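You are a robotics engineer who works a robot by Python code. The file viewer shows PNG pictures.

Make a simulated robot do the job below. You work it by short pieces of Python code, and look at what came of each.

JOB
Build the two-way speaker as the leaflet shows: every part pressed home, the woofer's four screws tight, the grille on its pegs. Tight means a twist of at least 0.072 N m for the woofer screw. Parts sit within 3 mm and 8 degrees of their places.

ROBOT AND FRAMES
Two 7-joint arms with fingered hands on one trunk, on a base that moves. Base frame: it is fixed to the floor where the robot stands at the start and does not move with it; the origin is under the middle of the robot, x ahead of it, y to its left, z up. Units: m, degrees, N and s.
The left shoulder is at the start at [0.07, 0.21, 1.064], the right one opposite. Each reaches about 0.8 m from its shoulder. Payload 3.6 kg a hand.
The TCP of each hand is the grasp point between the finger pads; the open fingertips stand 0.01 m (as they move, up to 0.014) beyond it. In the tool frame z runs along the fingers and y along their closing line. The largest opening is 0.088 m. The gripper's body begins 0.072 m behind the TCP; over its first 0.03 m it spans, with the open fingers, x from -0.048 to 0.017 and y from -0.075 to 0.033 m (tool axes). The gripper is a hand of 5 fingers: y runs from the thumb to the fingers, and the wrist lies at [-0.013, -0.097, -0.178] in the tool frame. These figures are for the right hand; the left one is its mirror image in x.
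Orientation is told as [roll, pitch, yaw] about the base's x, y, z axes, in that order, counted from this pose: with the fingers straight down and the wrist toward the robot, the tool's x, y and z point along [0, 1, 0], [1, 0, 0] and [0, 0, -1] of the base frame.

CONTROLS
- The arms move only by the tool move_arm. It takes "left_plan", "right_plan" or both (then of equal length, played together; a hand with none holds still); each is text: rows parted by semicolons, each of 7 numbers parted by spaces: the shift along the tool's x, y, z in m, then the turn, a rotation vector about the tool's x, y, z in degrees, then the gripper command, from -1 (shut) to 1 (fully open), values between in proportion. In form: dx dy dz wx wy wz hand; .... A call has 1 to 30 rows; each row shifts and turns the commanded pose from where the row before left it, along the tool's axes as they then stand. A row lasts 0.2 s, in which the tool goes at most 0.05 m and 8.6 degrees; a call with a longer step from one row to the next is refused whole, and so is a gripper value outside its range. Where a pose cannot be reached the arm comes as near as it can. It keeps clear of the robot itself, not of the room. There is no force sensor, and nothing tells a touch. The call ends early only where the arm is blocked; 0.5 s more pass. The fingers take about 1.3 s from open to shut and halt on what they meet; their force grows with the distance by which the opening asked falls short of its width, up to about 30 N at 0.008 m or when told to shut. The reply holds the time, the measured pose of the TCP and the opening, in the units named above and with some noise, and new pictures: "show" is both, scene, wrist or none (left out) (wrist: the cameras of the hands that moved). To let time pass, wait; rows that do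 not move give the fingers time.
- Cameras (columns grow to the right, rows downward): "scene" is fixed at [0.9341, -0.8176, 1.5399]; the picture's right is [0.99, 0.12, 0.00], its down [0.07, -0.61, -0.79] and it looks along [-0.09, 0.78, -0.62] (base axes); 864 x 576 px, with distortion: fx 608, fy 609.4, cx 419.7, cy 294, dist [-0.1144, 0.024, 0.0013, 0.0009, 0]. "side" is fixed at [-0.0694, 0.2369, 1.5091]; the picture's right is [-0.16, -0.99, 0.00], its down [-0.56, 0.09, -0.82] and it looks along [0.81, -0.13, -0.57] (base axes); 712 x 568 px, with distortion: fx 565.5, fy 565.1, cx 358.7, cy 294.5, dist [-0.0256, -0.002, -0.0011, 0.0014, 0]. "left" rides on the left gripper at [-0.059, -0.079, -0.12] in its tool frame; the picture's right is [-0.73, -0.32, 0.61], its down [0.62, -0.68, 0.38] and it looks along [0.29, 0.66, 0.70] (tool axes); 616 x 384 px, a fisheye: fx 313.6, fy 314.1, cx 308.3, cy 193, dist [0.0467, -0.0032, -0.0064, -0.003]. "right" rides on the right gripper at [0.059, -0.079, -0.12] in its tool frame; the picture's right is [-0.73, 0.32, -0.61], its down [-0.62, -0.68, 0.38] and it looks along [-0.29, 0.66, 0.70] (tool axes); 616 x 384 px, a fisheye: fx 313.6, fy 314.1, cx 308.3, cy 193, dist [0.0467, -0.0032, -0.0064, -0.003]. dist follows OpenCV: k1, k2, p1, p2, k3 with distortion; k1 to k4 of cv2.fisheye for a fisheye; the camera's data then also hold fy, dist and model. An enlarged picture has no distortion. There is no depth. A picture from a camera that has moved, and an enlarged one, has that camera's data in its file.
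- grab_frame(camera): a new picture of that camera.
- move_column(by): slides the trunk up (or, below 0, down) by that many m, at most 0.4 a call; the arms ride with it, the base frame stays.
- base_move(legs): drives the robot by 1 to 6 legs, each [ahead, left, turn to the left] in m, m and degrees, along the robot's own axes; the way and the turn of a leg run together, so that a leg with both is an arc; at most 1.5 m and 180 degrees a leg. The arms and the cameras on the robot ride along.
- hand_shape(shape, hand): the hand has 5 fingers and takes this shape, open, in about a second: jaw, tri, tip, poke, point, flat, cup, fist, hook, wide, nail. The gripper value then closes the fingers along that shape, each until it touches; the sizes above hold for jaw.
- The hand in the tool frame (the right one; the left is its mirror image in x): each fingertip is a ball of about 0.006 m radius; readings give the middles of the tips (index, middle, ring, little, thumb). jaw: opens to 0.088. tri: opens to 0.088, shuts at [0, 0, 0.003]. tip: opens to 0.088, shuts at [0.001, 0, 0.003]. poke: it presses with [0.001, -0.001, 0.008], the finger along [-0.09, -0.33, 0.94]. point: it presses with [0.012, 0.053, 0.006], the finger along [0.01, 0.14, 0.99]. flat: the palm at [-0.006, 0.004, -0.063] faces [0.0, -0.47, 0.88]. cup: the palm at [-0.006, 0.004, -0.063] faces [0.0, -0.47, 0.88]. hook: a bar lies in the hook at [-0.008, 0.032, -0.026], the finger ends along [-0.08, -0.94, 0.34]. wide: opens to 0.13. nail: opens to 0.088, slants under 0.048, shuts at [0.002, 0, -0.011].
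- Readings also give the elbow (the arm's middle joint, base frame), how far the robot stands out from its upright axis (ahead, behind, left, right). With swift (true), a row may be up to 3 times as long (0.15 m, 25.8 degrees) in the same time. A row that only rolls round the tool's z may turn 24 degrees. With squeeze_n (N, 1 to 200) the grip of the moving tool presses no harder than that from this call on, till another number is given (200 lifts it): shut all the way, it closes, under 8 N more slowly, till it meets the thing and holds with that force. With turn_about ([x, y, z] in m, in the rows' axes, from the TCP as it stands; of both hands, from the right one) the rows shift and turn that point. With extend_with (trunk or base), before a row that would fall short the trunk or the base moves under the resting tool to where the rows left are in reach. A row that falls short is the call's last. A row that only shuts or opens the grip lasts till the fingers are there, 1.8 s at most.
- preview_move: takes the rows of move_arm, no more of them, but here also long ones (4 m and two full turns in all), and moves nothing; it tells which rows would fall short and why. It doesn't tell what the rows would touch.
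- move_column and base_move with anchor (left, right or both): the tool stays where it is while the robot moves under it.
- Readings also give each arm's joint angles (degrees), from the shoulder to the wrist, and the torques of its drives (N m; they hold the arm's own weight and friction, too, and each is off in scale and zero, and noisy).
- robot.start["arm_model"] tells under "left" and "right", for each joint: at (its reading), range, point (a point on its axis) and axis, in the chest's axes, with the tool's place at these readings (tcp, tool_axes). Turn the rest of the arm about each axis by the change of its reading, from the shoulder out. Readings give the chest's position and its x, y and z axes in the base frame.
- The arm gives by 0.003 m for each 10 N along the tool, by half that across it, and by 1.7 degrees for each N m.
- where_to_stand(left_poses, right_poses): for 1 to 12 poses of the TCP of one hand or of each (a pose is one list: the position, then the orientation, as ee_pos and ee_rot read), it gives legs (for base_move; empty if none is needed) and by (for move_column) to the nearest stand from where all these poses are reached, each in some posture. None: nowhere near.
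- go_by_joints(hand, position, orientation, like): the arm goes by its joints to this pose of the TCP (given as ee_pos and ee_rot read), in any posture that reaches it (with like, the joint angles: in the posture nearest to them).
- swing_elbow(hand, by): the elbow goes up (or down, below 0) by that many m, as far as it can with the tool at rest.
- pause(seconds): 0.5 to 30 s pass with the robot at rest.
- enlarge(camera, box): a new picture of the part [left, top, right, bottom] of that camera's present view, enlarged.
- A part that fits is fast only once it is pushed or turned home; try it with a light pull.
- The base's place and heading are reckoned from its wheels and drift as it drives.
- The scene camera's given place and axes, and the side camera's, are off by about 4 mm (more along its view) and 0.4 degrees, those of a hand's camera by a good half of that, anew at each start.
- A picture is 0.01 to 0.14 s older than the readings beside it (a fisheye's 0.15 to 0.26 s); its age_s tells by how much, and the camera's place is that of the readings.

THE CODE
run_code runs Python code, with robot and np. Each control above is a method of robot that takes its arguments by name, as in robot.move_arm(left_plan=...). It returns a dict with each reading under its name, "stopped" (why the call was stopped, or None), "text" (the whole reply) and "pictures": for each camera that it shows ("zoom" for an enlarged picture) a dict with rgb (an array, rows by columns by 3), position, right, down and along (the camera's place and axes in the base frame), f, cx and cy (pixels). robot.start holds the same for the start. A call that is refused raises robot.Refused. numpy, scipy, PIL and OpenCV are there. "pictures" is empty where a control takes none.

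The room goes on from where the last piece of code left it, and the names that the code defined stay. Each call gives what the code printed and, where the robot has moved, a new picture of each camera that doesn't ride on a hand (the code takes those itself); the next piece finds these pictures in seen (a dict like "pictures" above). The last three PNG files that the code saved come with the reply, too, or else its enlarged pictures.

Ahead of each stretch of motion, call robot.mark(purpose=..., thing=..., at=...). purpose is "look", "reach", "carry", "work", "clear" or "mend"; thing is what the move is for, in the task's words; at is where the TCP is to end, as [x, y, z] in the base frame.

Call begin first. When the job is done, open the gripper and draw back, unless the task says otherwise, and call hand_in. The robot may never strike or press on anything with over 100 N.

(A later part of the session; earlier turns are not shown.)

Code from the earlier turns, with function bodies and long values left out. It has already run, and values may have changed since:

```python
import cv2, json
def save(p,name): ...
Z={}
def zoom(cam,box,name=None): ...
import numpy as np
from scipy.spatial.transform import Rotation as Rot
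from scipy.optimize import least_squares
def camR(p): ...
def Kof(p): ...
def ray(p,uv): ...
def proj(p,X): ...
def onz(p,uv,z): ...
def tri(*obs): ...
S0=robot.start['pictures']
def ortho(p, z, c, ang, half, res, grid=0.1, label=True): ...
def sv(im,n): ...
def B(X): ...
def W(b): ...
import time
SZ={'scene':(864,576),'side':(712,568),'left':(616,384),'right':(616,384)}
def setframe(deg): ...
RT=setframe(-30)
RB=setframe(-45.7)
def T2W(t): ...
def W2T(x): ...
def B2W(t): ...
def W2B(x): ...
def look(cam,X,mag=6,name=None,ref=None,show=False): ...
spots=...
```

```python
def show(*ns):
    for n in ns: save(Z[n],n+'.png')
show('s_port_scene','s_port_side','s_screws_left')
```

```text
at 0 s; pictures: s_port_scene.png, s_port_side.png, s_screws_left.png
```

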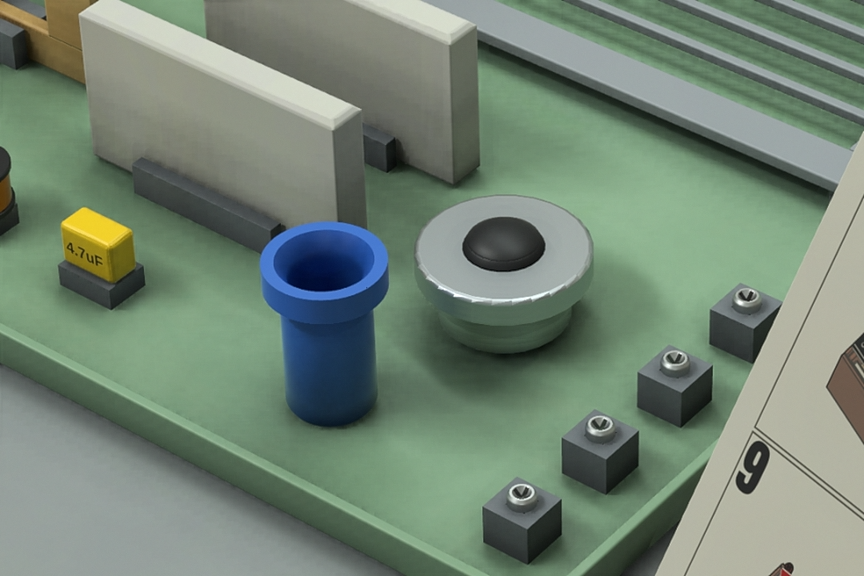

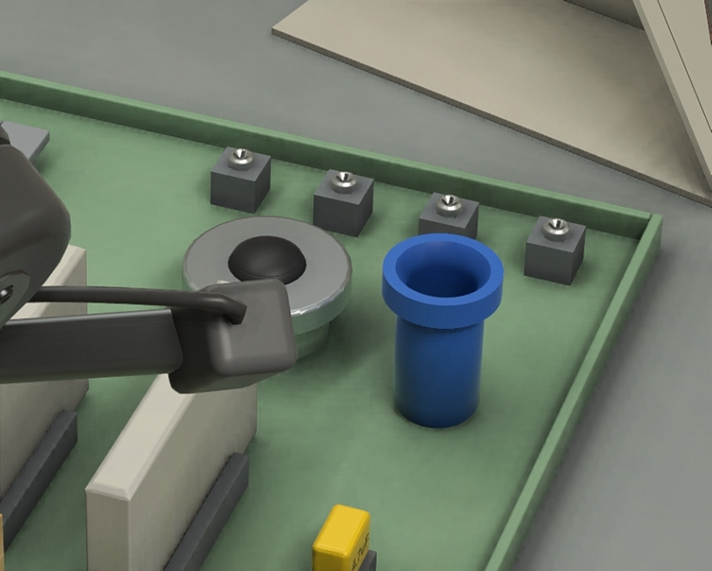

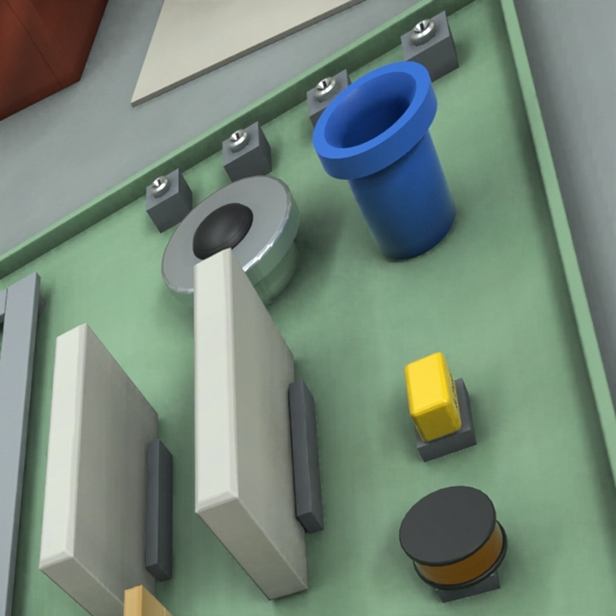

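```python
show('s_pegs_scene','s_pegs_side','s_pegs_left')
```

```text
at 0 s; pictures: s_pegs_scene.png, s_pegs_side.png, s_pegs_left.png
```

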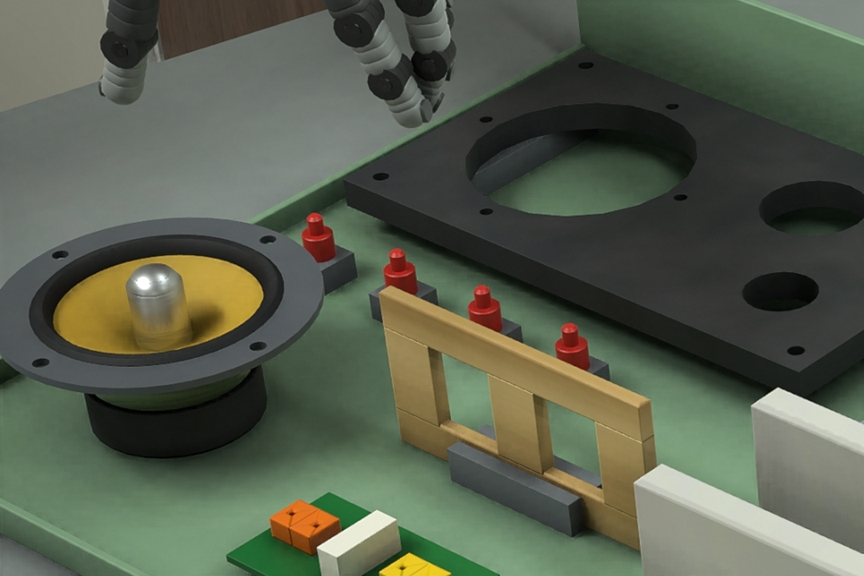

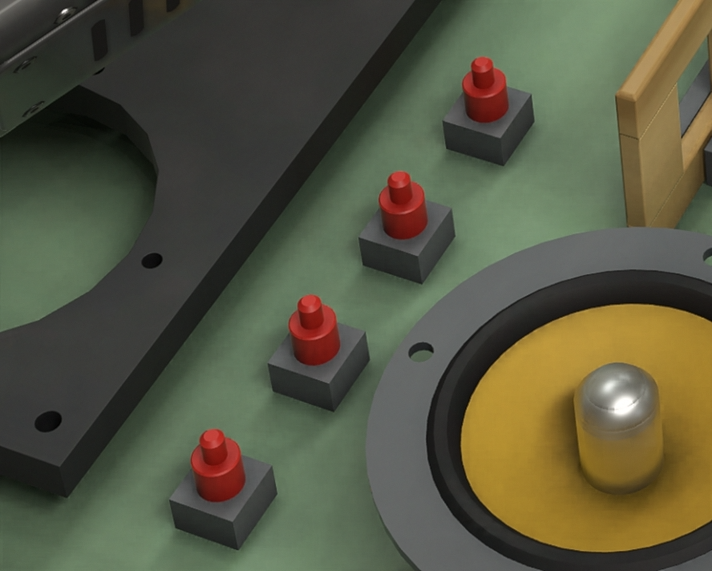

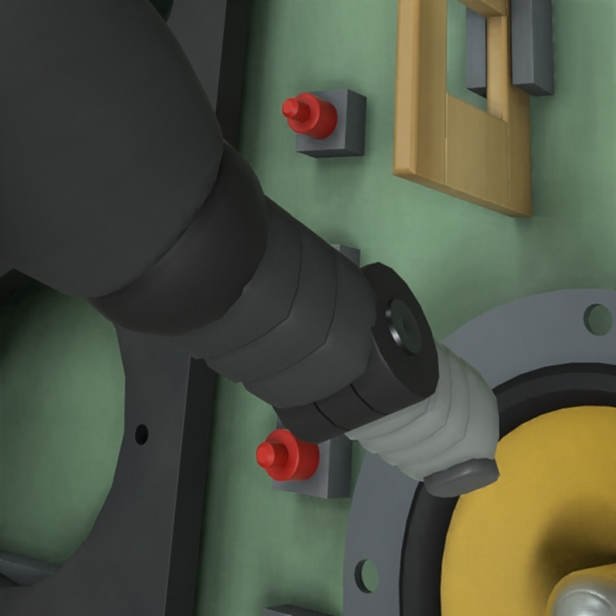

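```python
show('s_gr1_scene','s_gr1_left','s_baf2_scene')
```

```text
at 0 s; pictures: s_gr1_scene.png, s_gr1_left.png, s_baf2_scene.png
```

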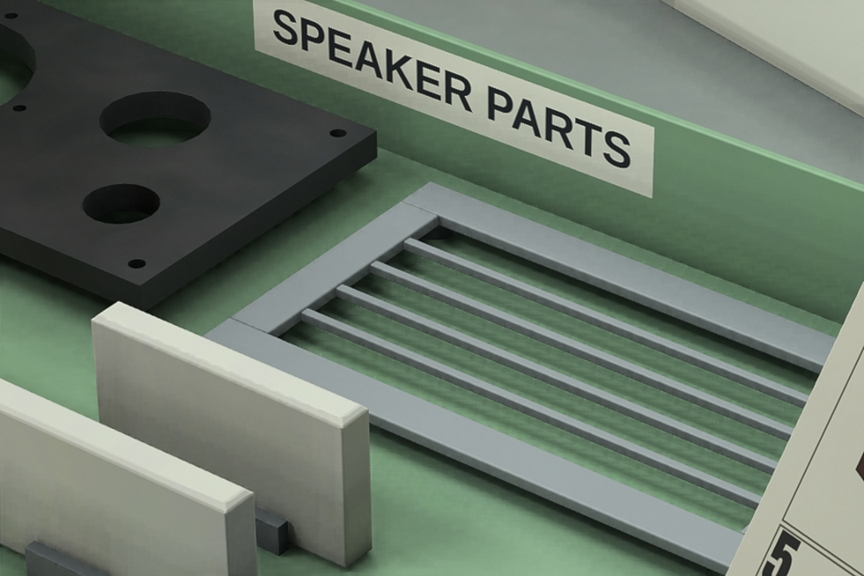

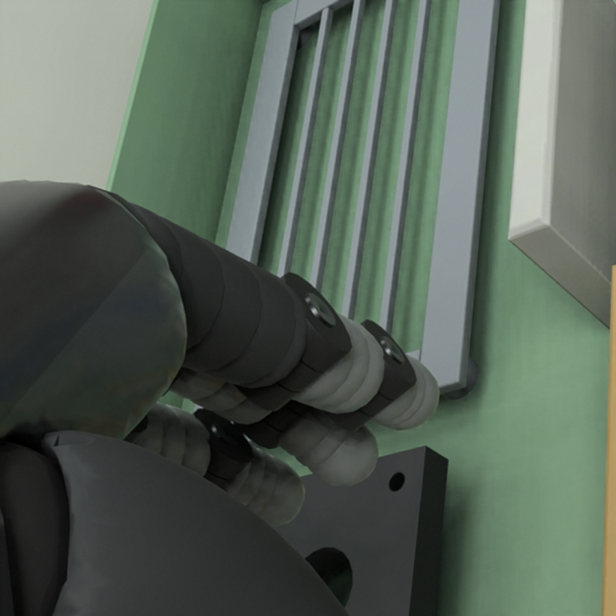

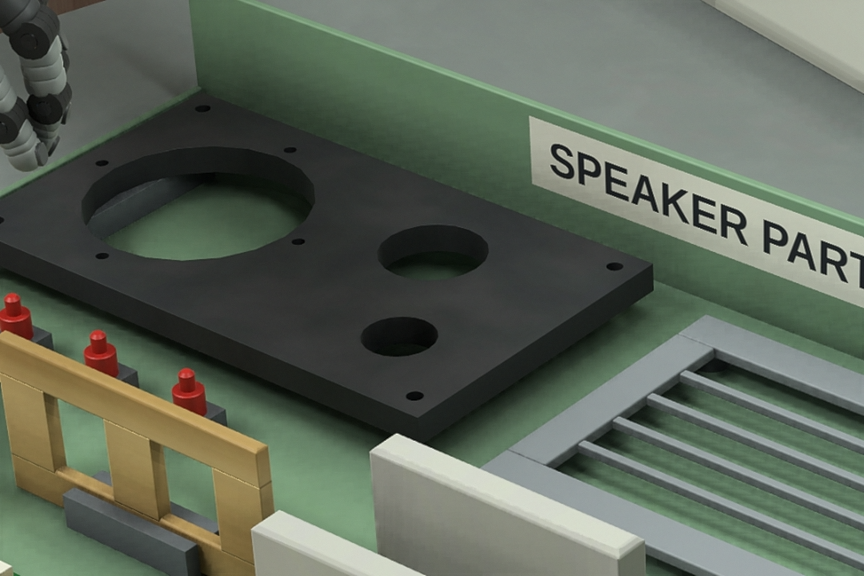

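```python
for n,c in dict(a1='scene',a7='scene',a8='scene',a9='scene',b1='side',b2='side',b3='side',c1='scene',c2='scene',c3='scene',d1='right',d2='left',d3='left').items(): Z[n]['cam']=c
for c in S0: S0[c]['cam']=c; Z['S0'+c]=S0[c]
OBS={}
def add(pic,**kw):
    for k,uv in kw.items(): OBS.setdefault(k,[]).append((pic,uv))
add('s_board_scene',bFL=(309,313),bBL=(411,249),bBR=(583,333),bFR=(481,399),oL=(375,270),oR=(397,282),yL=(485,324),yR=(509,337),rFL=(400,305),rFR=(417,314),rBR=(479,275),rBL=(462,267),coil=(610,385))
add('s_board_side',bFL=(424,406),bBL=(255,357),bBR=(375,142),bFR=(535,187),oL=(353,336),oR=(369,303),yL=(428,196),yR=(443,165),rBL=(344,232),rFL=(440,261),rFR=(453,236),rBR=(357,209),wh3=(130,359),coil=(524,33))
add('s_board_left',bFL=(408,394),bBL=(200,403),bBR=(174,124),bFR=(352,87),oL=(287,356),oR=(281,309),yL=(260,161),yR=(255,122),rBL=(211,251),rFL=(327,235),rFR=(321,201),rBR=(207,217))
add('s_port_scene',s1=(521,491),s2=(600,423),s3=(675,357),s4=(747,295),port=(324,256),tw=(504,249))
add('s_port_side',s1=(556,225),s2=(450,202),s3=(344,179),s4=(240,155),port=(443,267),tw=(267,264),lf=(272,30))
add('s_screws_left',s1=(421,27),s2=(325,86),s3=(237,137),s4=(159,184),port=(373,108),tw=(230,233),lf=(133,102),coil=(448,525))
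add('s_pegs_scene',p1=(314,216),p2=(397,252),p3=(483,289),p4=(570,327),wh1=(60,254),wh2=(268,239),wh3=(258,346),wh4=(40,362),fFL=(381,177),fsFL=(486,212),fFR=(796,351))
add('s_pegs_side',p1=(212,436),p2=(309,301),p3=(399,177),p4=(482,63),wh2=(421,351),fFL=(48,421),fsFL=(152,260))
add('s_pegs_left',p4=(290,108),p2=(265,454),wh2=(367,576),wh3=(598,319),fsFL=(142,434))
add('s_gr1_left',fFR=(397,481))
add('b3',fFR=(230,81),wh1=(248,466),wh4=(413,406))
add('a7',dtop=(211,176),dhole=(137,527));add('b2',dtop=(401,82),dhole=(330,370));add('d1',dtop=(492,230),dhole=(203,414))
add('b1',cbFL=(374,538),cbBL=(110,437),ctBL=(103,241),ctFL=(374,334));add('d3',cbFL=(258,145),cbBL=(136,203),ctBL=(64,118),ctFL=(182,33))
add('a1',ctBL=(803,207))
CAL={c:np.zeros(6) for c in('scene','side','left','right')}
def cor(p,cal=None):
    d=(CAL if cal is None else cal)[p['cam']]
    R=camR(p);R2=R@Rot.from_rotvec(d[3:]).as_matrix()
    q=dict(p);q['position']=np.array(p['position'])+R@d[:3];q['right'],q['down'],q['along']=R2.T
    return q
def ba0(groups):
    names=list(OBS);cams=list(CAL)
    X0=np.array([tri(*[(Z[p],uv) for p,uv in OBS[n]])[0] for n in names])
    def f(x):
        cal={c:x[6*i:6*i+6] for i,c in enumerate(cams)};X=x[24:].reshape(-1,3);r=[]
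        cp={}
        for n,Xi in zip(names,X):
            for p,uv in OBS[n]:
                if p not in cp: cp[p]=cor(Z[p],cal)
                r+=list((proj(cp[p],Xi)-uv)/1.0)
        for c in cams:
            s=1 if c in('scene','side') else 0.55
            r+=list(cal[c][:3]/(0.003*s))+list(cal[c][3:]/(np.radians(0.3)*s))
        for g in groups:
            z=np.array([X[names.index(n),2] for n in g]);r+=list((z-z.mean())/0.0003)
        return np.array(r)
    s=least_squares(f,np.r_[np.zeros(24),X0.ravel()],loss='soft_l1',x_scale=0.001)
    print('rms',np.sqrt(np.mean(s.fun**2)),np.abs(s.fun).max())
    return {c:s.x[6*i:6*i+6] for i,c in enumerate(cams)},dict(zip(names,s.x[24:].reshape(-1,3)))
CAL,PT=ba0([['s1','s2','s3','s4'],['p1','p2','p3','p4'],['wh1','wh2','wh3','wh4'],['fFL','fsFL','fFR'],['bFL','bBL','bBR','bFR'],['cbFL','cbBL']])
for c in CAL: print(c,CAL[c][:3]*1000,np.degrees(CAL[c][3:]))
for n,X in PT.items(): print(n,X,'T',W2T(X)[:2],'B',W2B(X)[:2])
```

```text
rms 0.6709340139999999 5.104697690918243
scene [ 1.1592 -0.0838  1.3004] [0.0791 0.0571 0.1966]
side [-1.6187  0.0789 -1.2599] [ 0.1927  0.0321 -0.1579]
left [ 0.0378 -0.6951 -0.8776] [ 0.0673 -0.1472  0.0016]
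right [-0.333   0.3759  0.6164] [-0.0741 -0.0435 -0.0142]
bFL [0.5114 0.1442 0.8343] T [0.3708 0.3805] B [0.254  0.4667]
bBL [0.5352 0.1853 0.8344] T [0.3709 0.428 ] B [0.2412 0.5124]
bBR [0.6081 0.1427 0.8343] T [0.4552 0.4277] B [0.3225 0.5349]
bFR [0.5838 0.1017 0.8344] T [0.4548 0.3799] B [0.335  0.4888]
oL [0.5309 0.1599 0.8424] T [0.3798 0.404 ] B [0.2563 0.4917]
oR [0.5411 0.1539 0.8427] T [0.3917 0.4038] B [0.2678 0.4947]
yL [0.5776 0.1327 0.8424] T [0.4338 0.4038] B [0.3084 0.5061]
yR [0.588  0.1266 0.8426] T [0.4459 0.4037] B [0.32   0.5092]
rFL [0.5485 0.1339 0.8474] T [0.4081 0.3902] B [0.2873 0.486 ]
rFR [0.5563 0.1292 0.8479] T [0.4172 0.39  ] B [0.2961 0.4883]
rBR [0.5705 0.1531 0.848 ] T [0.4176 0.4178] B [0.2889 0.5152]
rBL [0.5627 0.1578 0.8475] T [0.4084 0.418 ] B [0.28   0.5129]
coil [0.6304 0.0962 0.848 ] T [0.4979 0.3985] B [0.3714 0.5184]
wh3 [0.5051 0.2187 0.872 ] T [0.328 0.442] B [0.1962 0.5143]
s1 [ 0.8257 -0.0354  0.8424] T [0.7328 0.3822] B [0.6021 0.5662]
s2 [ 0.8448 -0.0028  0.8422] T [0.733  0.4199] B [0.5921 0.6026]
s3 [0.864  0.0301 0.8423] T [0.7332 0.4581] B [0.5819 0.6394]
s4 [0.8833 0.063  0.8422] T [0.7335 0.4962] B [0.5718 0.6761]
port [0.7598 0.0203 0.8793] T [0.6479 0.3975] B [0.5161 0.558 ]
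tw [0.8073 0.0669 0.8506] T [0.6657 0.4616] B [0.5159 0.6245]
lf [0.9852 0.0325 0.8267] T [0.837  0.5208] B [0.6648 0.7279]
p1 [0.485  0.3433 0.852 ] T [0.2484 0.5398] B [0.0931 0.5869]
p2 [0.5241 0.3206 0.8519] T [0.2936 0.5396] B [0.1366 0.5989]
p3 [0.5632 0.2979 0.8518] T [0.3388 0.5395] B [0.1802 0.6111]
p4 [0.6016 0.2752 0.8518] T [0.3834 0.5391] B [0.2233 0.6227]
wh1 [0.4132 0.2726 0.872 ] T [0.2216 0.4427] B [0.0935 0.4861]
wh2 [0.486  0.2913 0.8721] T [0.2752 0.4953] B [0.131  0.5513]
wh4 [0.4324 0.1999 0.8721] T [0.2745 0.3894] B [0.1589 0.4491]
fFL [0.4994 0.3837 0.8479] T [0.2406 0.582 ] B [0.0742 0.6254]
fsFL [0.5477 0.3611 0.8479] T [0.2937 0.5866] B [0.124  0.6442]
fFR [0.6861 0.2744 0.848 ] T [0.457  0.5807] B [0.2828 0.6827]
dtop [ 1.0234 -0.4297  1.0472] T [1.1012 0.1395] B [1.0223 0.4323]
dhole [ 1.0242 -0.4281  0.891 ] T [1.101  0.1414] B [1.0217 0.434 ]
cbFL [1.0606 0.0338 0.8212] T [0.9016 0.5596] B [0.7165 0.7827]
cbBL [1.1686 0.1382 0.8212] T [0.943 0.704] B [0.7173 0.9329]
ctBL [1.167  0.138  0.9201] T [0.9416 0.703 ] B [0.7163 0.9315]
ctFL [1.0641 0.0348 0.9187] T [0.9041 0.5622] B [0.7183 0.7859]
at 0 s; pictures: none, as the robot has not moved
```

```python
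c3=cor(Z['c3']);sc=cor(S0['scene']);sd=cor(S0['side']);rr=cor(S0['right'])
print('leg foot',W2B(onz(c3,(490,281),0)),W2B(onz(c3,(506,277),0)))
print('right leg foot',W2B(onz(sd,(548,469),0)))
for uv in[(452,0),(700,315),(864,510)]: print('bench edge top',W2B(onz(c3,uv,0.82)))
for uv in[(155,215),(378,142)]: print('bench corner',W2B(onz(sc,uv,0.82)))
X,e=tri((c3,(790,491)),(sd,(505,416)));print('yellow tray',W2B(X),e)
X,e=tri((c3,(790,491)),(rr,(215,204)));print('yellow tray',W2B(X),e)
X,e=tri((c3,(672,466)),(rr,(91,253)));print('blue tray',W2B(X),e)
for z in(0.5,0.55,0.6): print(z,W2B(onz(c3,(443,90),z)),W2B(onz(c3,(800,576),z)))
for z in(0.15,0.2,0.25): print(z,W2B(onz(c3,(472,213),z)),W2B(onz(c3,(716,576),z)))
for z in (0.2,0.25,0.3):
    print('base',z,[onz(c3,uv,z)[:2] for uv in[(300,224),(400,240),(420,290),(335,470),(270,510),(130,510),(10,480)]])
# lamp & shelf
for uv in [(45,50),(370,0)]:
    o,d=ray(sd,uv);print('lamp ray',[W2B(o+d*t) for t in(0.6,0.8,1.0,1.2)])
for uv in [(683,22),(585,0),(864,50),(700,14)]:
    o,d=ray(sc,uv);print('lamp ray',[W2B(o+d*t) for t in(0.6,0.8,1.0,1.2)])
for uv in [(0,408),(250,265),(480,140)]: print('wall',W2B(onz(sd,uv,0.82)))
```

```text
leg foot [-0.0975  0.3703  0.    ] [-0.0887  0.3953  0.    ]
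right leg foot [1.1058 0.3281 0.    ]
bench edge top [0.2456 0.3468 0.82  ]
bench edge top [0.7435 0.3397 0.82  ]
bench edge top [0.9422 0.3424 0.82  ]
bench corner [-0.1147  0.3509  0.82  ]
bench corner [-0.1147  0.9957  0.82  ]
yellow tray [0.7537 0.4024 0.503 ] [0.0027 0.0027]
yellow tray [0.7523 0.4074 0.5013] [0.0016 0.0016]
blue tray [0.4839 0.3982 0.1838] [0.0012 0.0012]
0.5 [-0.0095  0.367   0.5   ] [0.8237 0.3659 0.5   ]
0.55 [0.0505 0.3541 0.55  ] [0.8436 0.3531 0.55  ]
0.6 [0.1105 0.3412 0.6   ] [0.8635 0.3402 0.6   ]
0.15 [-0.1145  0.378   0.15  ] [0.6216 0.3751 0.15  ]
0.2 [-0.0658  0.368   0.2   ] [0.6437 0.3651 0.2   ]
0.25 [-0.0172  0.3579  0.25  ] [0.6659 0.3552 0.25  ]
base 0.2 [array([-0.0397,  0.2527]), array([0.1281, 0.2394]), array([0.1969, 0.1524]), array([ 0.2043, -0.1293]), array([ 0.1492, -0.1883]), array([-0.0222, -0.2076]), array([-0.1963, -0.1879])]
base 0.25 [array([-0.0033,  0.2128]), array([0.1583, 0.2   ]), array([0.2245, 0.1162]), array([ 0.2315, -0.155 ]), array([ 0.1785, -0.2118]), array([ 0.0135, -0.2304]), array([-0.1541, -0.2114])]
base 0.3 [array([0.0331, 0.1729]), array([0.1884, 0.1605]), array([0.252 , 0.0801]), array([ 0.2588, -0.1806]), array([ 0.2079, -0.2352]), array([ 0.0493, -0.2531]), array([-0.1118, -0.2349])]
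lamp ray [array([0.0362, 0.6496, 1.4086]), array([0.1215, 0.8273, 1.3749]), array([0.2069, 1.005 , 1.3411]), array([0.2922, 1.1827, 1.3074])]
lamp ray [array([0.2644, 0.4634, 1.438 ]), array([0.4258, 0.5791, 1.414 ]), array([0.5872, 0.6947, 1.3901]), array([0.7486, 0.8104, 1.3662])]
lamp ray [array([0.9495, 0.6103, 1.4135]), array([0.8536, 0.7807, 1.3717]), array([0.7576, 0.9511, 1.3298]), array([0.6616, 1.1215, 1.2879])]
lamp ray [array([0.8766, 0.5642, 1.4229]), array([0.7563, 0.7192, 1.3842]), array([0.6361, 0.8742, 1.3455]), array([0.5158, 1.0293, 1.3067])]
lamp ray [array([1.0818, 0.6653, 1.4161]), array([1.0299, 0.8541, 1.375 ]), array([0.9781, 1.0428, 1.334 ]), array([0.9262, 1.2316, 1.293 ])]
lamp ray [array([0.9596, 0.6177, 1.4216]), array([0.867 , 0.7906, 1.3824]), array([0.7744, 0.9635, 1.3432]), array([0.6818, 1.1364, 1.304 ])]
wall [-0.047   0.9945  0.82  ]
wall [0.5308 0.9885 0.82  ]
wall [1.631  0.9493 0.82  ]
at 0 s; pictures: none, as the robot has not moved
```

```python
# leaflet plane
Lp=np.array([tri((sc,a),(sd,b))[0] for a,b in[((421,366),(449,301)),((499,200),(393,167)),((756,347),(489,117)),((628,548),(530,226))]])
print(W2B(Lp))
e1=Lp[2]-Lp[1];e1[2]=0;e1/=np.linalg.norm(e1);e2=Lp[1]-Lp[0];e2-=e1*(e1@e2);e2/=np.linalg.norm(e2)
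def rect(p,a0,a1,b0,b1,res):
    A,Bq=np.meshgrid(np.arange(a0,a1,res),np.arange(b1,b0,-res))
    P=Lp[0]+A[...,None]*e1+Bq[...,None]*e2
    uv=proj(p,P.reshape(-1,3)).reshape(A.shape+(2,)).astype(np.float32)
    return cv2.remap(p['rgb'],uv[...,0],uv[...,1],cv2.INTER_CUBIC)
ims=[]
for i in range(4):
    a0=0.008+i*0.1;c=Lp[0]+e1*(a0+0.05)+e2*0.222
    p=cor(look('scene',c,5.5,'leaf%d'%i))
    ims.append(rect(p,a0-0.003,a0+0.106,0.175,0.27,0.00018))
im=np.vstack([np.hstack(ims[:2]),np.hstack(ims[2:])]);im=np.clip(im*1.45,0,255).astype(np.uint8);sv(im,'leafA.png')
```

```text
[[0.6712 0.5402 0.8266]
 [0.6696 0.6918 1.0853]
 [1.0875 0.6896 1.0852]
 [1.0917 0.5397 0.8301]]
at 0 s; pictures: leafA.png
```

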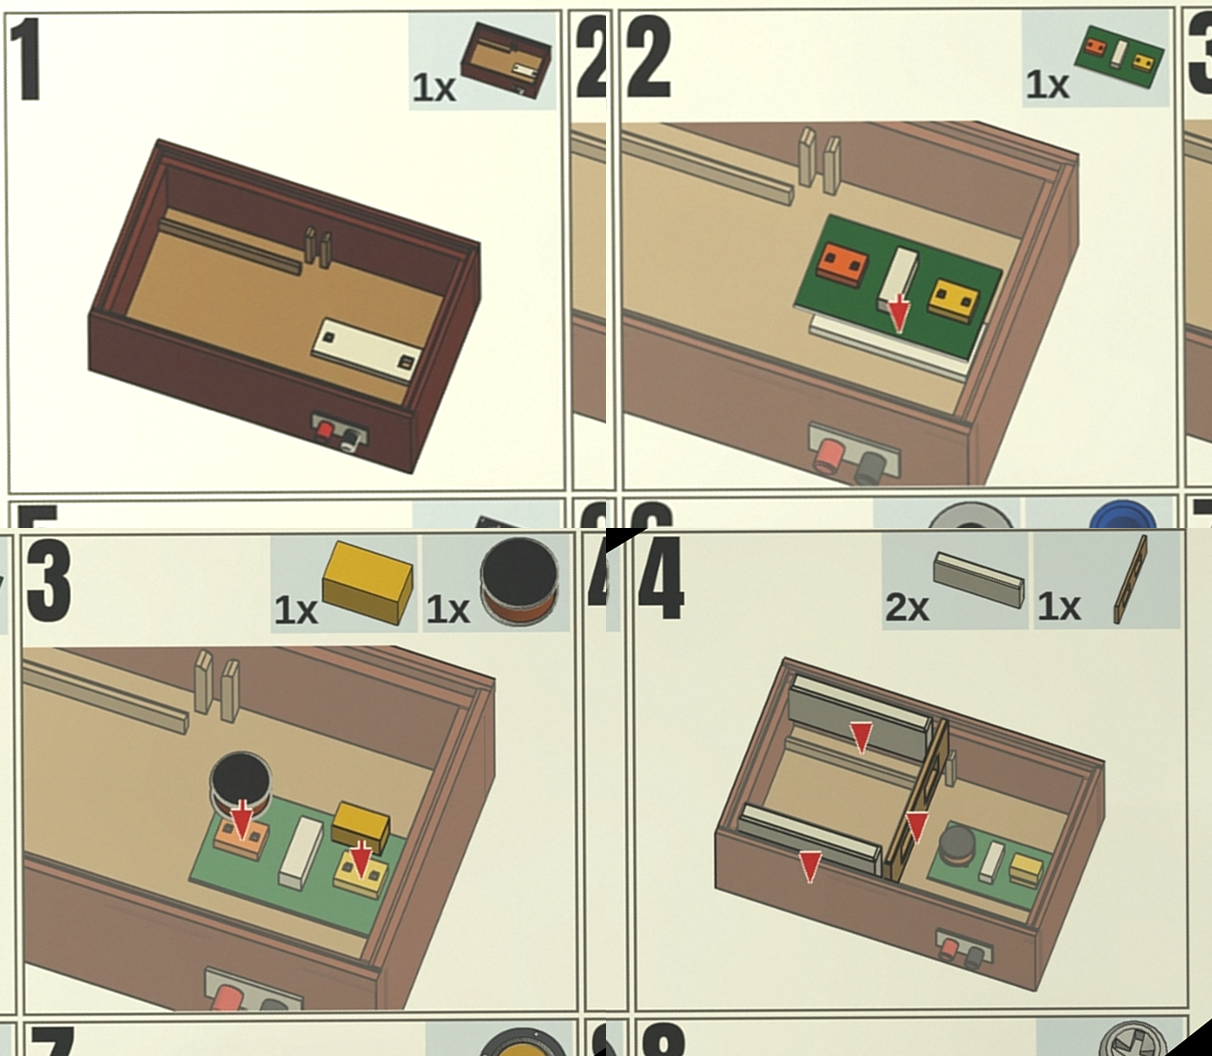

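```python
R0=np.array([[0,1,0],[1,0,0],[0,0,-1.]]).T
def rpy2R(r): return Rot.from_euler('xyz',r,degrees=True).as_matrix()@R0
def R2rpy(R): return Rot.from_matrix(R@R0.T).as_euler('xyz',degrees=True)
def rv(v,deg=True): return Rot.from_rotvec(np.radians(v) if deg else v).as_matrix()
def Rz(d): return rv([0,0,d])
AM=robot.start['arm_model']
def _rod(a,t):
    K=np.array([[0,-a[2],a[1]],[a[2],0,-a[0]],[-a[1],a[0],0]]);return np.eye(3)+np.sin(t)*K+(1-np.cos(t))*K@K
AX={h:np.array(AM[h]['axis'])/np.linalg.norm(AM[h]['axis'],axis=1)[:,None] for h in AM}
AP={h:np.array(AM[h]['point']) for h in AM}
def fk(h,q,full=False):
    m=AM[h];R=np.eye(3);t=np.zeros(3);pts=[];axs=[]
    for i in range(7):
        pts.append(R@AP[h][i]+t);axs.append(R@AX[h][i])
        Ri=_rod(AX[h][i],np.radians(q[i]-m['at'][i]));t=t+R@(AP[h][i]-Ri@AP[h][i]);R=R@Ri
    p=R@np.array(m['tcp'])+t;Rt=R@np.array(m['tool_axes']).T
    return (p,Rt,np.array(pts),np.array(axs)) if full else (p,Rt)
def ik(h,p,R,q0,it=60,margin=3):
    q=np.array(q0,float);rg=np.array(AM[h]['range']);lo=rg[:,0]+margin;hi=rg[:,1]-margin;q=np.clip(q,lo,hi)
    for k in range(it):
        pp,RR,pts,axs=fk(h,q,True)
        e=np.r_[p-pp,0.2*Rot.from_matrix(R@RR.T).as_rotvec()]
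        if np.linalg.norm(e)<2e-4: break
        J=np.vstack([np.cross(axs,pp-pts).T,0.2*axs.T]);w=np.ones(7)
        for _ in range(2):
            Jw=J*w;dq=w*(Jw.T@np.linalg.solve(Jw@Jw.T+1e-4*np.eye(6),e))
            bad=((q<=lo+1e-6)&(dq<0))|((q>=hi-1e-6)&(dq>0))
            if not bad.any(): break
            w[bad]=0
        dq=np.degrees(dq);dq*=min(1,15/max(1e-9,np.abs(dq).max()));q=np.clip(q+dq,lo,hi)
    return q,np.linalg.norm(e),pts
SEEDS=[[100,58,-84,115,69,-80,58],[40,30,-30,90,20,-20,10],[20,10,0,80,0,0,0],[70,40,-60,60,40,-30,20],[10,60,-60,100,60,-40,0],[80,20,-80,40,80,-30,0]]
def feas(h,pB,RBm,stand,zc):
    # stand=(u,v,turn relative to bench normal); pose in bench frame
    Rc=Rz(90+stand[2]);pc=Rc.T@(np.array(pB)-[stand[0],stand[1],zc]);Rr=Rc.T@RBm
    best=None
    for s in SEEDS:
        q,e,pts=ik(h,pc,Rr,s)
        if e<5e-4:
            rg=np.array(AM[h]['range']);mg=np.minimum(q-rg[:,0],rg[:,1]-q).min()
            if best is None or mg>best[0]: best=(mg,q,pts[3]@Rc.T+[stand[0],stand[1],zc])
    return best
def toolB(yaw=0,pitch=0,lean=0):
    # bench frame; yaw 0 = tool y toward the wall, + = to the left; pitch + = fingers point along tool y; lean + = fingers point along tool +x
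    return Rz(90+yaw)@R0@rv([-pitch,0,0])@rv([0,lean,0])
print(toolB(-90,15,35))
print(fk('left',robot.start['left_joint angles']))
keys={'fetch':('left',(0.722,0.845,0.89),toolB(-90,10,45)),
'set':('left',(0.56,0.425,0.89),toolB(-90,10,45)),
'board':('left',(0.288,0.5,0.843),toolB(15.7)),
'board in':('left',(0.743,0.435,0.85),toolB(0)),
'cap in':('left',(0.77,0.435,0.86),toolB(0)),
'brace in':('left',(0.68,0.435,0.89),toolB(-90)),
'baffle':('left',(0.17,0.70,0.84),toolB(15.7)),
'baffle2':('left',(0.19,0.71,0.84),toolB(15.7-90)),
'grille':('left',(0.43,0.785,0.84),toolB(15.7)),
'peg':('left',(0.093,0.587,0.845),toolB(15.7)),
'drv':('right',(1.022,0.433,1.02),toolB(0)),
'drv90':('right',(1.022,0.433,1.02),toolB(90)),
'drv scr':('right',(0.58,0.676,1.03),toolB(45)),
'drv wf':('right',(0.62,0.435,1.1),toolB(90)),}
for stand in[(0.62,0.07,0),(0.7,0.05,-15),(0.6,0.0,0)]:
    print(stand)
    for k,(h,p,R) in keys.items():
        print('  %-9s'%k,[ (lambda b: '-' if b is None else '%d'%b[0])(feas(h,p,R,stand,zc)) for zc in(1.0,1.1,1.2,1.3,1.39)])
```

```text
[[-0.1485  0.9659  0.212 ]
 [ 0.8192  0.      0.5736]
 [ 0.554   0.2588 -0.7912]]
(array([ 0.5222,  0.2115, -0.0822]), array([[-0.0006,  1.    ,  0.0035],
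       [ 1.    ,  0.0006, -0.0007],
       [-0.0007,  0.0035, -1.    ]]))
(0.62, 0.07, 0)
  fetch     ['-', '-', '-', '-', '-']
  set       ['-', '-', '4', '22', '42']
  board     ['4', '12', '21', '32', '39']
  board in  ['3', '4', '5', '6', '13']
  cap in    ['3', '4', '4', '4', '10']
  brace in  ['20', '25', '31', '42', '43']
  baffle    ['20', '33', '47', '31', '-']
  baffle2   ['-', '-', '-', '-', '-']
  grille    ['12', '22', '33', '-', '-']
  peg       ['21', '37', '51', '57', '28']
  drv       ['12', '13', '9', '13', '22']
  drv90     ['-', '3', '3', '11', '23']
  drv scr   ['6', '15', '24', '35', '34']
  drv wf    ['3', '9', '18', '19', '23']
(0.7, 0.05, -15)
  fetch     ['48', '43', '19', '-', '-']
  set       ['-', '-', '-', '20', '40']
  board     ['16', '18', '27', '41', '54']
  board in  ['4', '4', '3', '9', '12']
  cap in    ['3', '4', '4', '7', '9']
  brace in  ['11', '10', '16', '28', '44']
  baffle    ['24', '41', '42', '-', '-']
  baffle2   ['-', '-', '-', '-', '-']
  grille    ['14', '26', '38', '25', '-']
  peg       ['35', '47', '40', '32', '-']
  drv       ['3', '5', '12', '16', '25']
  drv90     ['-', '3', '4', '12', '20']
  drv scr   ['-', '-', '-', '-', '-']
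  drv wf    ['3', '9', '18', '27', '27']
(0.6, 0.0, 0)
  fetch     ['-', '-', '-', '-', '-']
  set       ['-', '4', '15', '32', '51']
  board     ['4', '15', '24', '33', '42']
  board in  ['3', '4', '5', '9', '10']
  cap in    ['3', '4', '6', '7', '4']
  brace in  ['18', '28', '38', '39', '33']
  baffle    ['23', '34', '-', '-', '-']
  baffle2   ['-', '-', '-', '-', '-']
  grille    ['-', '-', '-', '-', '-']
  peg       ['21', '36', '48', '39', '-']
  drv       ['20', '27', '24', '27', '36']
  drv90     ['-', '-', '-', '9', '17']
  drv scr   ['-', '14', '24', '28', '18']
  drv wf    ['3', '4', '14', '25', '34']
at 0 s; pictures: none, as the robot has not moved
```

```python
def swivel(h,p,R,q,steps=25,st=6):
    rg=np.array(AM[h]['range']);out=[]
    def mg(q): return np.minimum(q-rg[:,0],rg[:,1]-q).min()
    out.append((mg(q),q))
    for sg in(1,-1):
        qq=q.copy();prev=None
        for k in range(steps):
            pp,RR,pts,axs=fk(h,qq,True);J=np.vstack([np.cross(axs,pp-pts).T,0.2*axs.T])
            n=np.linalg.svd(J)[2][-1]
            if prev is None: n=n*sg*np.sign(n[2]+1e-9)
            elif n@prev<0: n=-n
            prev=n;q2,e,_=ik(h,p,R,qq+n*st,it=6,margin=0)
            if e>5e-4 or np.linalg.norm(q2-qq)<1: break
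            qq=q2;out.append((mg(qq),qq))
            if len(out)>4 and mg(qq)<max(o[0] for o in out)-10: break
    return max(out,key=lambda o:o[0])
def feas2(h,pB,RBm,stand,zc):
    Rc=Rz(90+stand[2]);o=np.array([stand[0],stand[1],zc]);pc=Rc.T@(np.array(pB)-o);Rr=Rc.T@RBm
    wr=pc+Rr@np.array([0.013 if h=='left' else -0.013,-0.097,-0.178])
    if np.linalg.norm(wr-AP[h][1])>0.6: return None
    for s in SEEDS[1:]:
        q,e,pts=ik(h,pc,Rr,s,it=30,margin=0)
        if e<5e-4:
            m,q=swivel(h,pc,Rr,q);return m,q,fk(h,q,True)[2][3]@Rc.T+o
    return None
keys.pop('baffle2',None)
keys['pad in']=('left',(0.62,0.39,0.9),toolB(0))
keys['baffle in']=('left',(0.68,0.435,0.915),toolB(0))
keys['peg in']=('left',(0.79,0.38,0.925),toolB(-30))
t0=time.time()
for stand in[(0.7,0.05,-15),(0.72,0.0,0),(0.62,0.0,0),(0.72,-0.1,0),(0.5,0.03,-10)]:
    print(stand)
    for k,(h,p,R) in keys.items():
        print('  %-9s'%k,[ (lambda b: '-' if b is None else '%d'%b[0])(feas2(h,p,R,stand,zc)) for zc in(1.1,1.2,1.3,1.39)])
print(time.time()-t0)
print(feas2(*keys['board in'],(0.72,0.0,0),1.3))
```

```text
(0.7, 0.05, -15)
  fetch     ['43', '19', '-', '-']
  set       ['-', '1', '20', '40']
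  board     ['11', '22', '33', '54']
  board in  ['9', '0', '11', '20']
  cap in    ['13', '7', '9', '17']
  brace in  ['10', '16', '28', '44']
  baffle    ['41', '42', '-', '-']
  grille    ['15', '41', '24', '-']
  peg       ['26', '45', '32', '-']
  drv       ['15', '12', '16', '25']
  drv90     ['9', '16', '23', '28']
  drv scr   ['-', '-', '-', '-']
  drv wf    ['24', '27', '27', '27']
  pad in    ['-', '-', '6', '23']
  baffle in ['-', '2', '5', '17']
  peg in    ['2', '6', '6', '18']
(0.72, 0.0, 0)
  fetch     ['-', '-', '-', '-']
  set       ['5', '16', '32', '52']
  board     ['30', '42', '51', '60']
  board in  ['17', '0', '11', '21']
  cap in    ['18', '14', '9', '19']
  brace in  ['33', '38', '44', '47']
  baffle    ['-', '-', '-', '-']
  grille    ['-', '-', '-', '-']
  peg       ['31', '-', '-', '-']
  drv       ['9', '10', '14', '23']
  drv90     ['5', '14', '24', '31']
  drv scr   ['-', '-', '-', '-']
  drv wf    ['25', '36', '39', '39']
  pad in    ['1', '7', '8', '21']
  baffle in ['15', '15', '4', '17']
  peg in    ['17', '21', '3', '22']
(0.62, 0.0, 0)
  fetch     ['-', '-', '-', '-']
  set       ['4', '15', '31', '51']
  board     ['22', '28', '37', '45']
  board in  ['12', '10', '9', '15']
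  cap in    ['9', '8', '5', '9']
  brace in  ['40', '41', '42', '36']
  baffle    ['33', '-', '-', '-']
  grille    ['-', '-', '-', '-']
  peg       ['39', '50', '31', '-']
  drv       ['5', '17', '24', '33']
  drv90     ['-', '3', '13', '20']
  drv scr   ['23', '27', '24', '-']
  drv wf    ['22', '33', '35', '39']
  pad in    ['12', '12', '7', '17']
  baffle in ['21', '16', '3', '13']
  peg in    ['18', '15', '4', '19']
(0.72, -0.1, 0)
  fetch     ['-', '-', '-', '-']
  set       ['26', '35', '51', '65']
  board     ['36', '44', '52', '-']
  board in  ['21', '2', '24', '25']
  cap in    ['21', '0', '23', '20']
  brace in  ['31', '36', '39', '34']
  baffle    ['-', '-', '-', '-']
  grille    ['-', '-', '-', '-']
  peg       ['-', '-', '-', '-']
  drv       ['19', '26', '33', '40']
  drv90     ['3', '11', '17', '22']
  drv scr   ['-', '-', '-', '-']
  drv wf    ['14', '24', '31', '30']
  pad in    ['19', '18', '19', '25']
  baffle in ['22', '21', '23', '27']
  peg in    ['30', '28', '30', '33']
(0.5, 0.03, -10)
  fetch     ['-', '-', '-', '-']
  set       ['0', '11', '28', '48']
  board     ['8', '0', '16', '30']
  board in  ['4', '3', '1', '-']
  cap in    ['1', '0', '1', '-']
  brace in  ['39', '38', '36', '31']
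  baffle    ['31', '40', '50', '-']
  grille    ['28', '-', '-', '-']
  peg       ['29', '42', '51', '56']
  drv       ['15', '29', '44', '53']
  drv90     ['-', '-', '-', '0']
  drv scr   ['27', '31', '30', '23']
  drv wf    ['16', '26', '33', '37']
  pad in    ['15', '10', '3', '11']
  baffle in ['11', '9', '8', '6']
  peg in    ['7', '6', '1', '7']
4.547896146774292
(np.float64(11.580806637030626), array([ -1.4202, -11.4192, -30.5717,  96.0815, -28.8915, -68.2867,  30.7252]), array([0.5849, 0.0856, 1.0021]))
at 0 s; pictures: none, as the robot has not moved
```

```python
keys['fetch']=('left',(0.722,0.857,0.885),toolB(-90,22,38))
keys['set']=('left',(0.56,0.435,0.885),toolB(-90,22,38))
keys['board in L']=('left',(0.743,0.435,0.85),toolB(0,0,-15))
keys['cap in L']=('left',(0.77,0.435,0.86),toolB(0,0,-15))
keys['scr']=('left',(0.58,0.676,0.845),toolB(15))
for stand in[(0.72,0.055,-25),(0.66,0.055,-25),(0.72,0.05,-35),(0.72,-0.06,-25),(0.72,-0.04,-10)]:
    print(stand)
    for k,(h,p,R) in keys.items():
        print('  %-10s'%k,[ (lambda b: '-' if b is None else '%d'%b[0])(feas2(h,p,R,stand,zc)) for zc in(1.06,1.12,1.2,1.3,1.39)])
# hand geometry from the side: left hand in its tool plane x=-0.005
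pL=np.array(robot.start['left_ee_pos']);RL=rpy2R(robot.start['left_ee_rot'])
def handview(p,pos,R,x0,res=0.0003):
    Y,Zz=np.meshgrid(np.arange(-0.16,0.08,res),np.arange(-0.22,0.03,res))
    P=pos+np.stack([np.full_like(Y,x0),Y,Zz],-1)@R.T
    uv=proj(p,P.reshape(-1,3)).reshape(Y.shape+(2,)).astype(np.float32)
    im=cv2.remap(p['rgb'],uv[...,0],uv[...,1],cv2.INTER_CUBIC);im=np.clip(255*(im/255.)**0.6,0,255).astype(np.uint8)
    ov=im.copy()
    for y in np.arange(-0.16,0.08,0.02): 
        x=int((y+0.16)/res);cv2.line(ov,(x,0),(x,im.shape[0]),(0,255,255),1);cv2.putText(im,'%d'%round(y*1000),(x+2,12),0,0.4,(255,0,0),1)
    for z in np.arange(-0.22,0.03,0.02): 
        y=int((z+0.22)/res);cv2.line(ov,(0,y),(im.shape[1],y),(0,255,255),1);cv2.putText(im,'%d'%round(z*1000),(2,y-2),0,0.4,(255,0,0),1)
    return cv2.addWeighted(im,0.75,ov,0.25,0)
sv(handview(cor(Z['c1']),pL,RL,-0.005),'hv.png')
```

```text
(0.72, 0.055, -25)
  fetch      ['51', '46', '27', '-', '-']
  set        ['-', '-', '10', '22', '41']
  board      ['6', '11', '18', '30', '39']
  board in   ['-', '-', '0', '12', '23']
  cap in     ['0', '2', '2', '10', '20']
  brace in   ['0', '1', '7', '21', '37']
  baffle     ['25', '36', '42', '-', '-']
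  grille     ['27', '20', '42', '45', '-']
  peg        ['15', '22', '32', '-', '-']
  drv        ['24', '20', '17', '21', '30']
  drv90      ['4', '11', '17', '24', '28']
  drv scr    ['-', '-', '-', '-', '-']
  drv wf     ['10', '11', '12', '12', '12']
  pad in     ['-', '-', '-', '0', '19']
  baffle in  ['-', '-', '-', '6', '19']
  peg in     ['-', '-', '-', '7', '21']
  board in L ['-', '-', '3', '20', '33']
  cap in L   ['-', '-', '3', '18', '30']
  scr        ['10', '15', '6', '24', '35']
(0.66, 0.055, -25)
  fetch      ['49', '43', '19', '-', '-']
  set        ['-', '-', '5', '24', '45']
  board      ['3', '8', '17', '28', '37']
  board in   ['6', '8', '4', '9', '19']
  cap in     ['11', '11', '6', '7', '16']
  brace in   ['3', '4', '10', '23', '39']
  baffle     ['22', '30', '59', '39', '-']
  grille     ['25', '28', '38', '47', '-']
  peg        ['13', '19', '28', '41', '-']
  drv        ['25', '25', '23', '26', '35']
  drv90      ['-', '5', '12', '18', '22']
  drv scr    ['-', '-', '-', '-', '-']
  drv wf     ['16', '21', '22', '22', '22']
  pad in     ['-', '-', '-', '4', '22']
  baffle in  ['-', '-', '0', '4', '15']
  peg in     ['3', '2', '6', '5', '17']
  board in L ['-', '2', '4', '18', '29']
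  cap in L   ['2', '5', '2', '15', '26']
  scr        ['11', '13', '5', '19', '30']
(0.72, 0.05, -35)
  fetch      ['53', '54', '43', '-', '-']
  set        ['-', '0', '11', '19', '23']
  board      ['5', '9', '18', '28', '35']
  board in   ['-', '-', '0', '13', '23']
  cap in     ['-', '-', '-', '10', '20']
  brace in   ['-', '-', '3', '17', '34']
  baffle     ['18', '26', '37', '-', '-']
  grille     ['22', '34', '45', '51', '-']
  peg        ['11', '17', '26', '-', '-']
  drv        ['30', '30', '28', '31', '35']
  drv90      ['0', '6', '13', '19', '23']
  drv scr    ['-', '-', '-', '-', '-']
  drv wf     ['-', '-', '-', '-', '-']
  pad in     ['-', '-', '-', '-', '17']
  baffle in  ['-', '-', '-', '1', '19']
  peg in     ['-', '-', '-', '3', '19']
  board in L ['-', '-', '-', '16', '34']
  cap in L   ['-', '-', '0', '17', '31']
  scr        ['2', '10', '18', '25', '35']
(0.72, -0.06, -25)
  fetch      ['-', '-', '-', '-', '-']
  set        ['11', '15', '25', '42', '49']
  board      ['11', '18', '26', '38', '57']
  board in   ['9', '9', '0', '13', '24']
  cap in     ['11', '9', '9', '10', '22']
  brace in   ['26', '27', '31', '43', '55']
  baffle     ['-', '-', '-', '-', '-']
  grille     ['-', '-', '-', '-', '-']
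  peg        ['-', '-', '-', '-', '-']
  drv        ['28', '30', '33', '36', '39']
  drv90      ['-', '-', '4', '9', '8']
  drv scr    ['-', '-', '-', '-', '-']
  drv wf     ['-', '-', '-', '-', '-']
  pad in     ['-', '-', '0', '7', '23']
  baffle in  ['6', '6', '8', '4', '17']
  peg in     ['7', '7', '10', '17', '21']
  board in L ['8', '12', '1', '19', '35']
  cap in L   ['11', '14', '0', '17', '32']
  scr        ['21', '26', '31', '41', '-']
(0.72, -0.04, -10)
  fetch      ['-', '-', '-', '-', '-']
  set        ['13', '17', '27', '44', '53']
  board      ['21', '31', '45', '55', '56']
  board in   ['15', '14', '0', '11', '23']
  cap in     ['17', '15', '14', '10', '20']
  brace in   ['33', '34', '39', '46', '49']
  baffle     ['-', '-', '-', '-', '-']
  grille     ['-', '-', '-', '-', '-']
  peg        ['18', '-', '-', '-', '-']
  drv        ['21', '24', '26', '29', '36']
  drv90      ['1', '8', '15', '20', '25']
  drv scr    ['-', '-', '-', '-', '-']
  drv wf     ['12', '19', '23', '23', '22']
  pad in     ['1', '1', '7', '7', '22']
  baffle in  ['15', '15', '13', '5', '17']
  peg in     ['16', '16', '19', '19', '23']
  board in L ['17', '18', '3', '21', '34']
  cap in L   ['20', '19', '2', '19', '31']
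  scr        ['25', '27', '32', '30', '-']
at 0 s; pictures: hv.png
```

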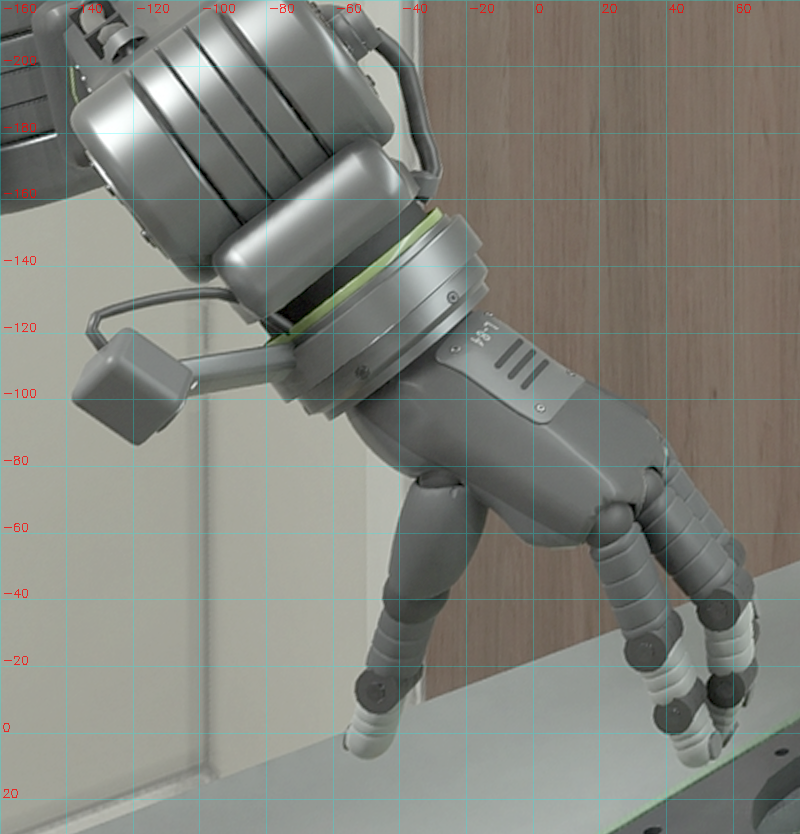

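```python
print(proj(sd,sc['position']),proj(rr,sc['position']),proj(sc,sd['position']))
zoom('side',[540,110,712,330],'e1');Z['e1']['cam']='side'
zoom('side',[520,300,712,520],'e2');Z['e2']['cam']='side'
zoom('right',[200,150,520,384],'e3');Z['e3']['cam']='right'
for uv in[(660,176),(604,254),(712,275)]: print(W2B(onz(sd,uv,0.82)))
```

```text
[ 872.9041 -100.3541] [725.8758 144.3839] [ -84.3366 -103.2156]
[1.6768 0.3493 0.82  ]
[1.0792 0.3423 0.82  ]
[1.1334 0.1127 0.82  ]
at 0 s; pictures: e1.png, e2.png, e3.png
```

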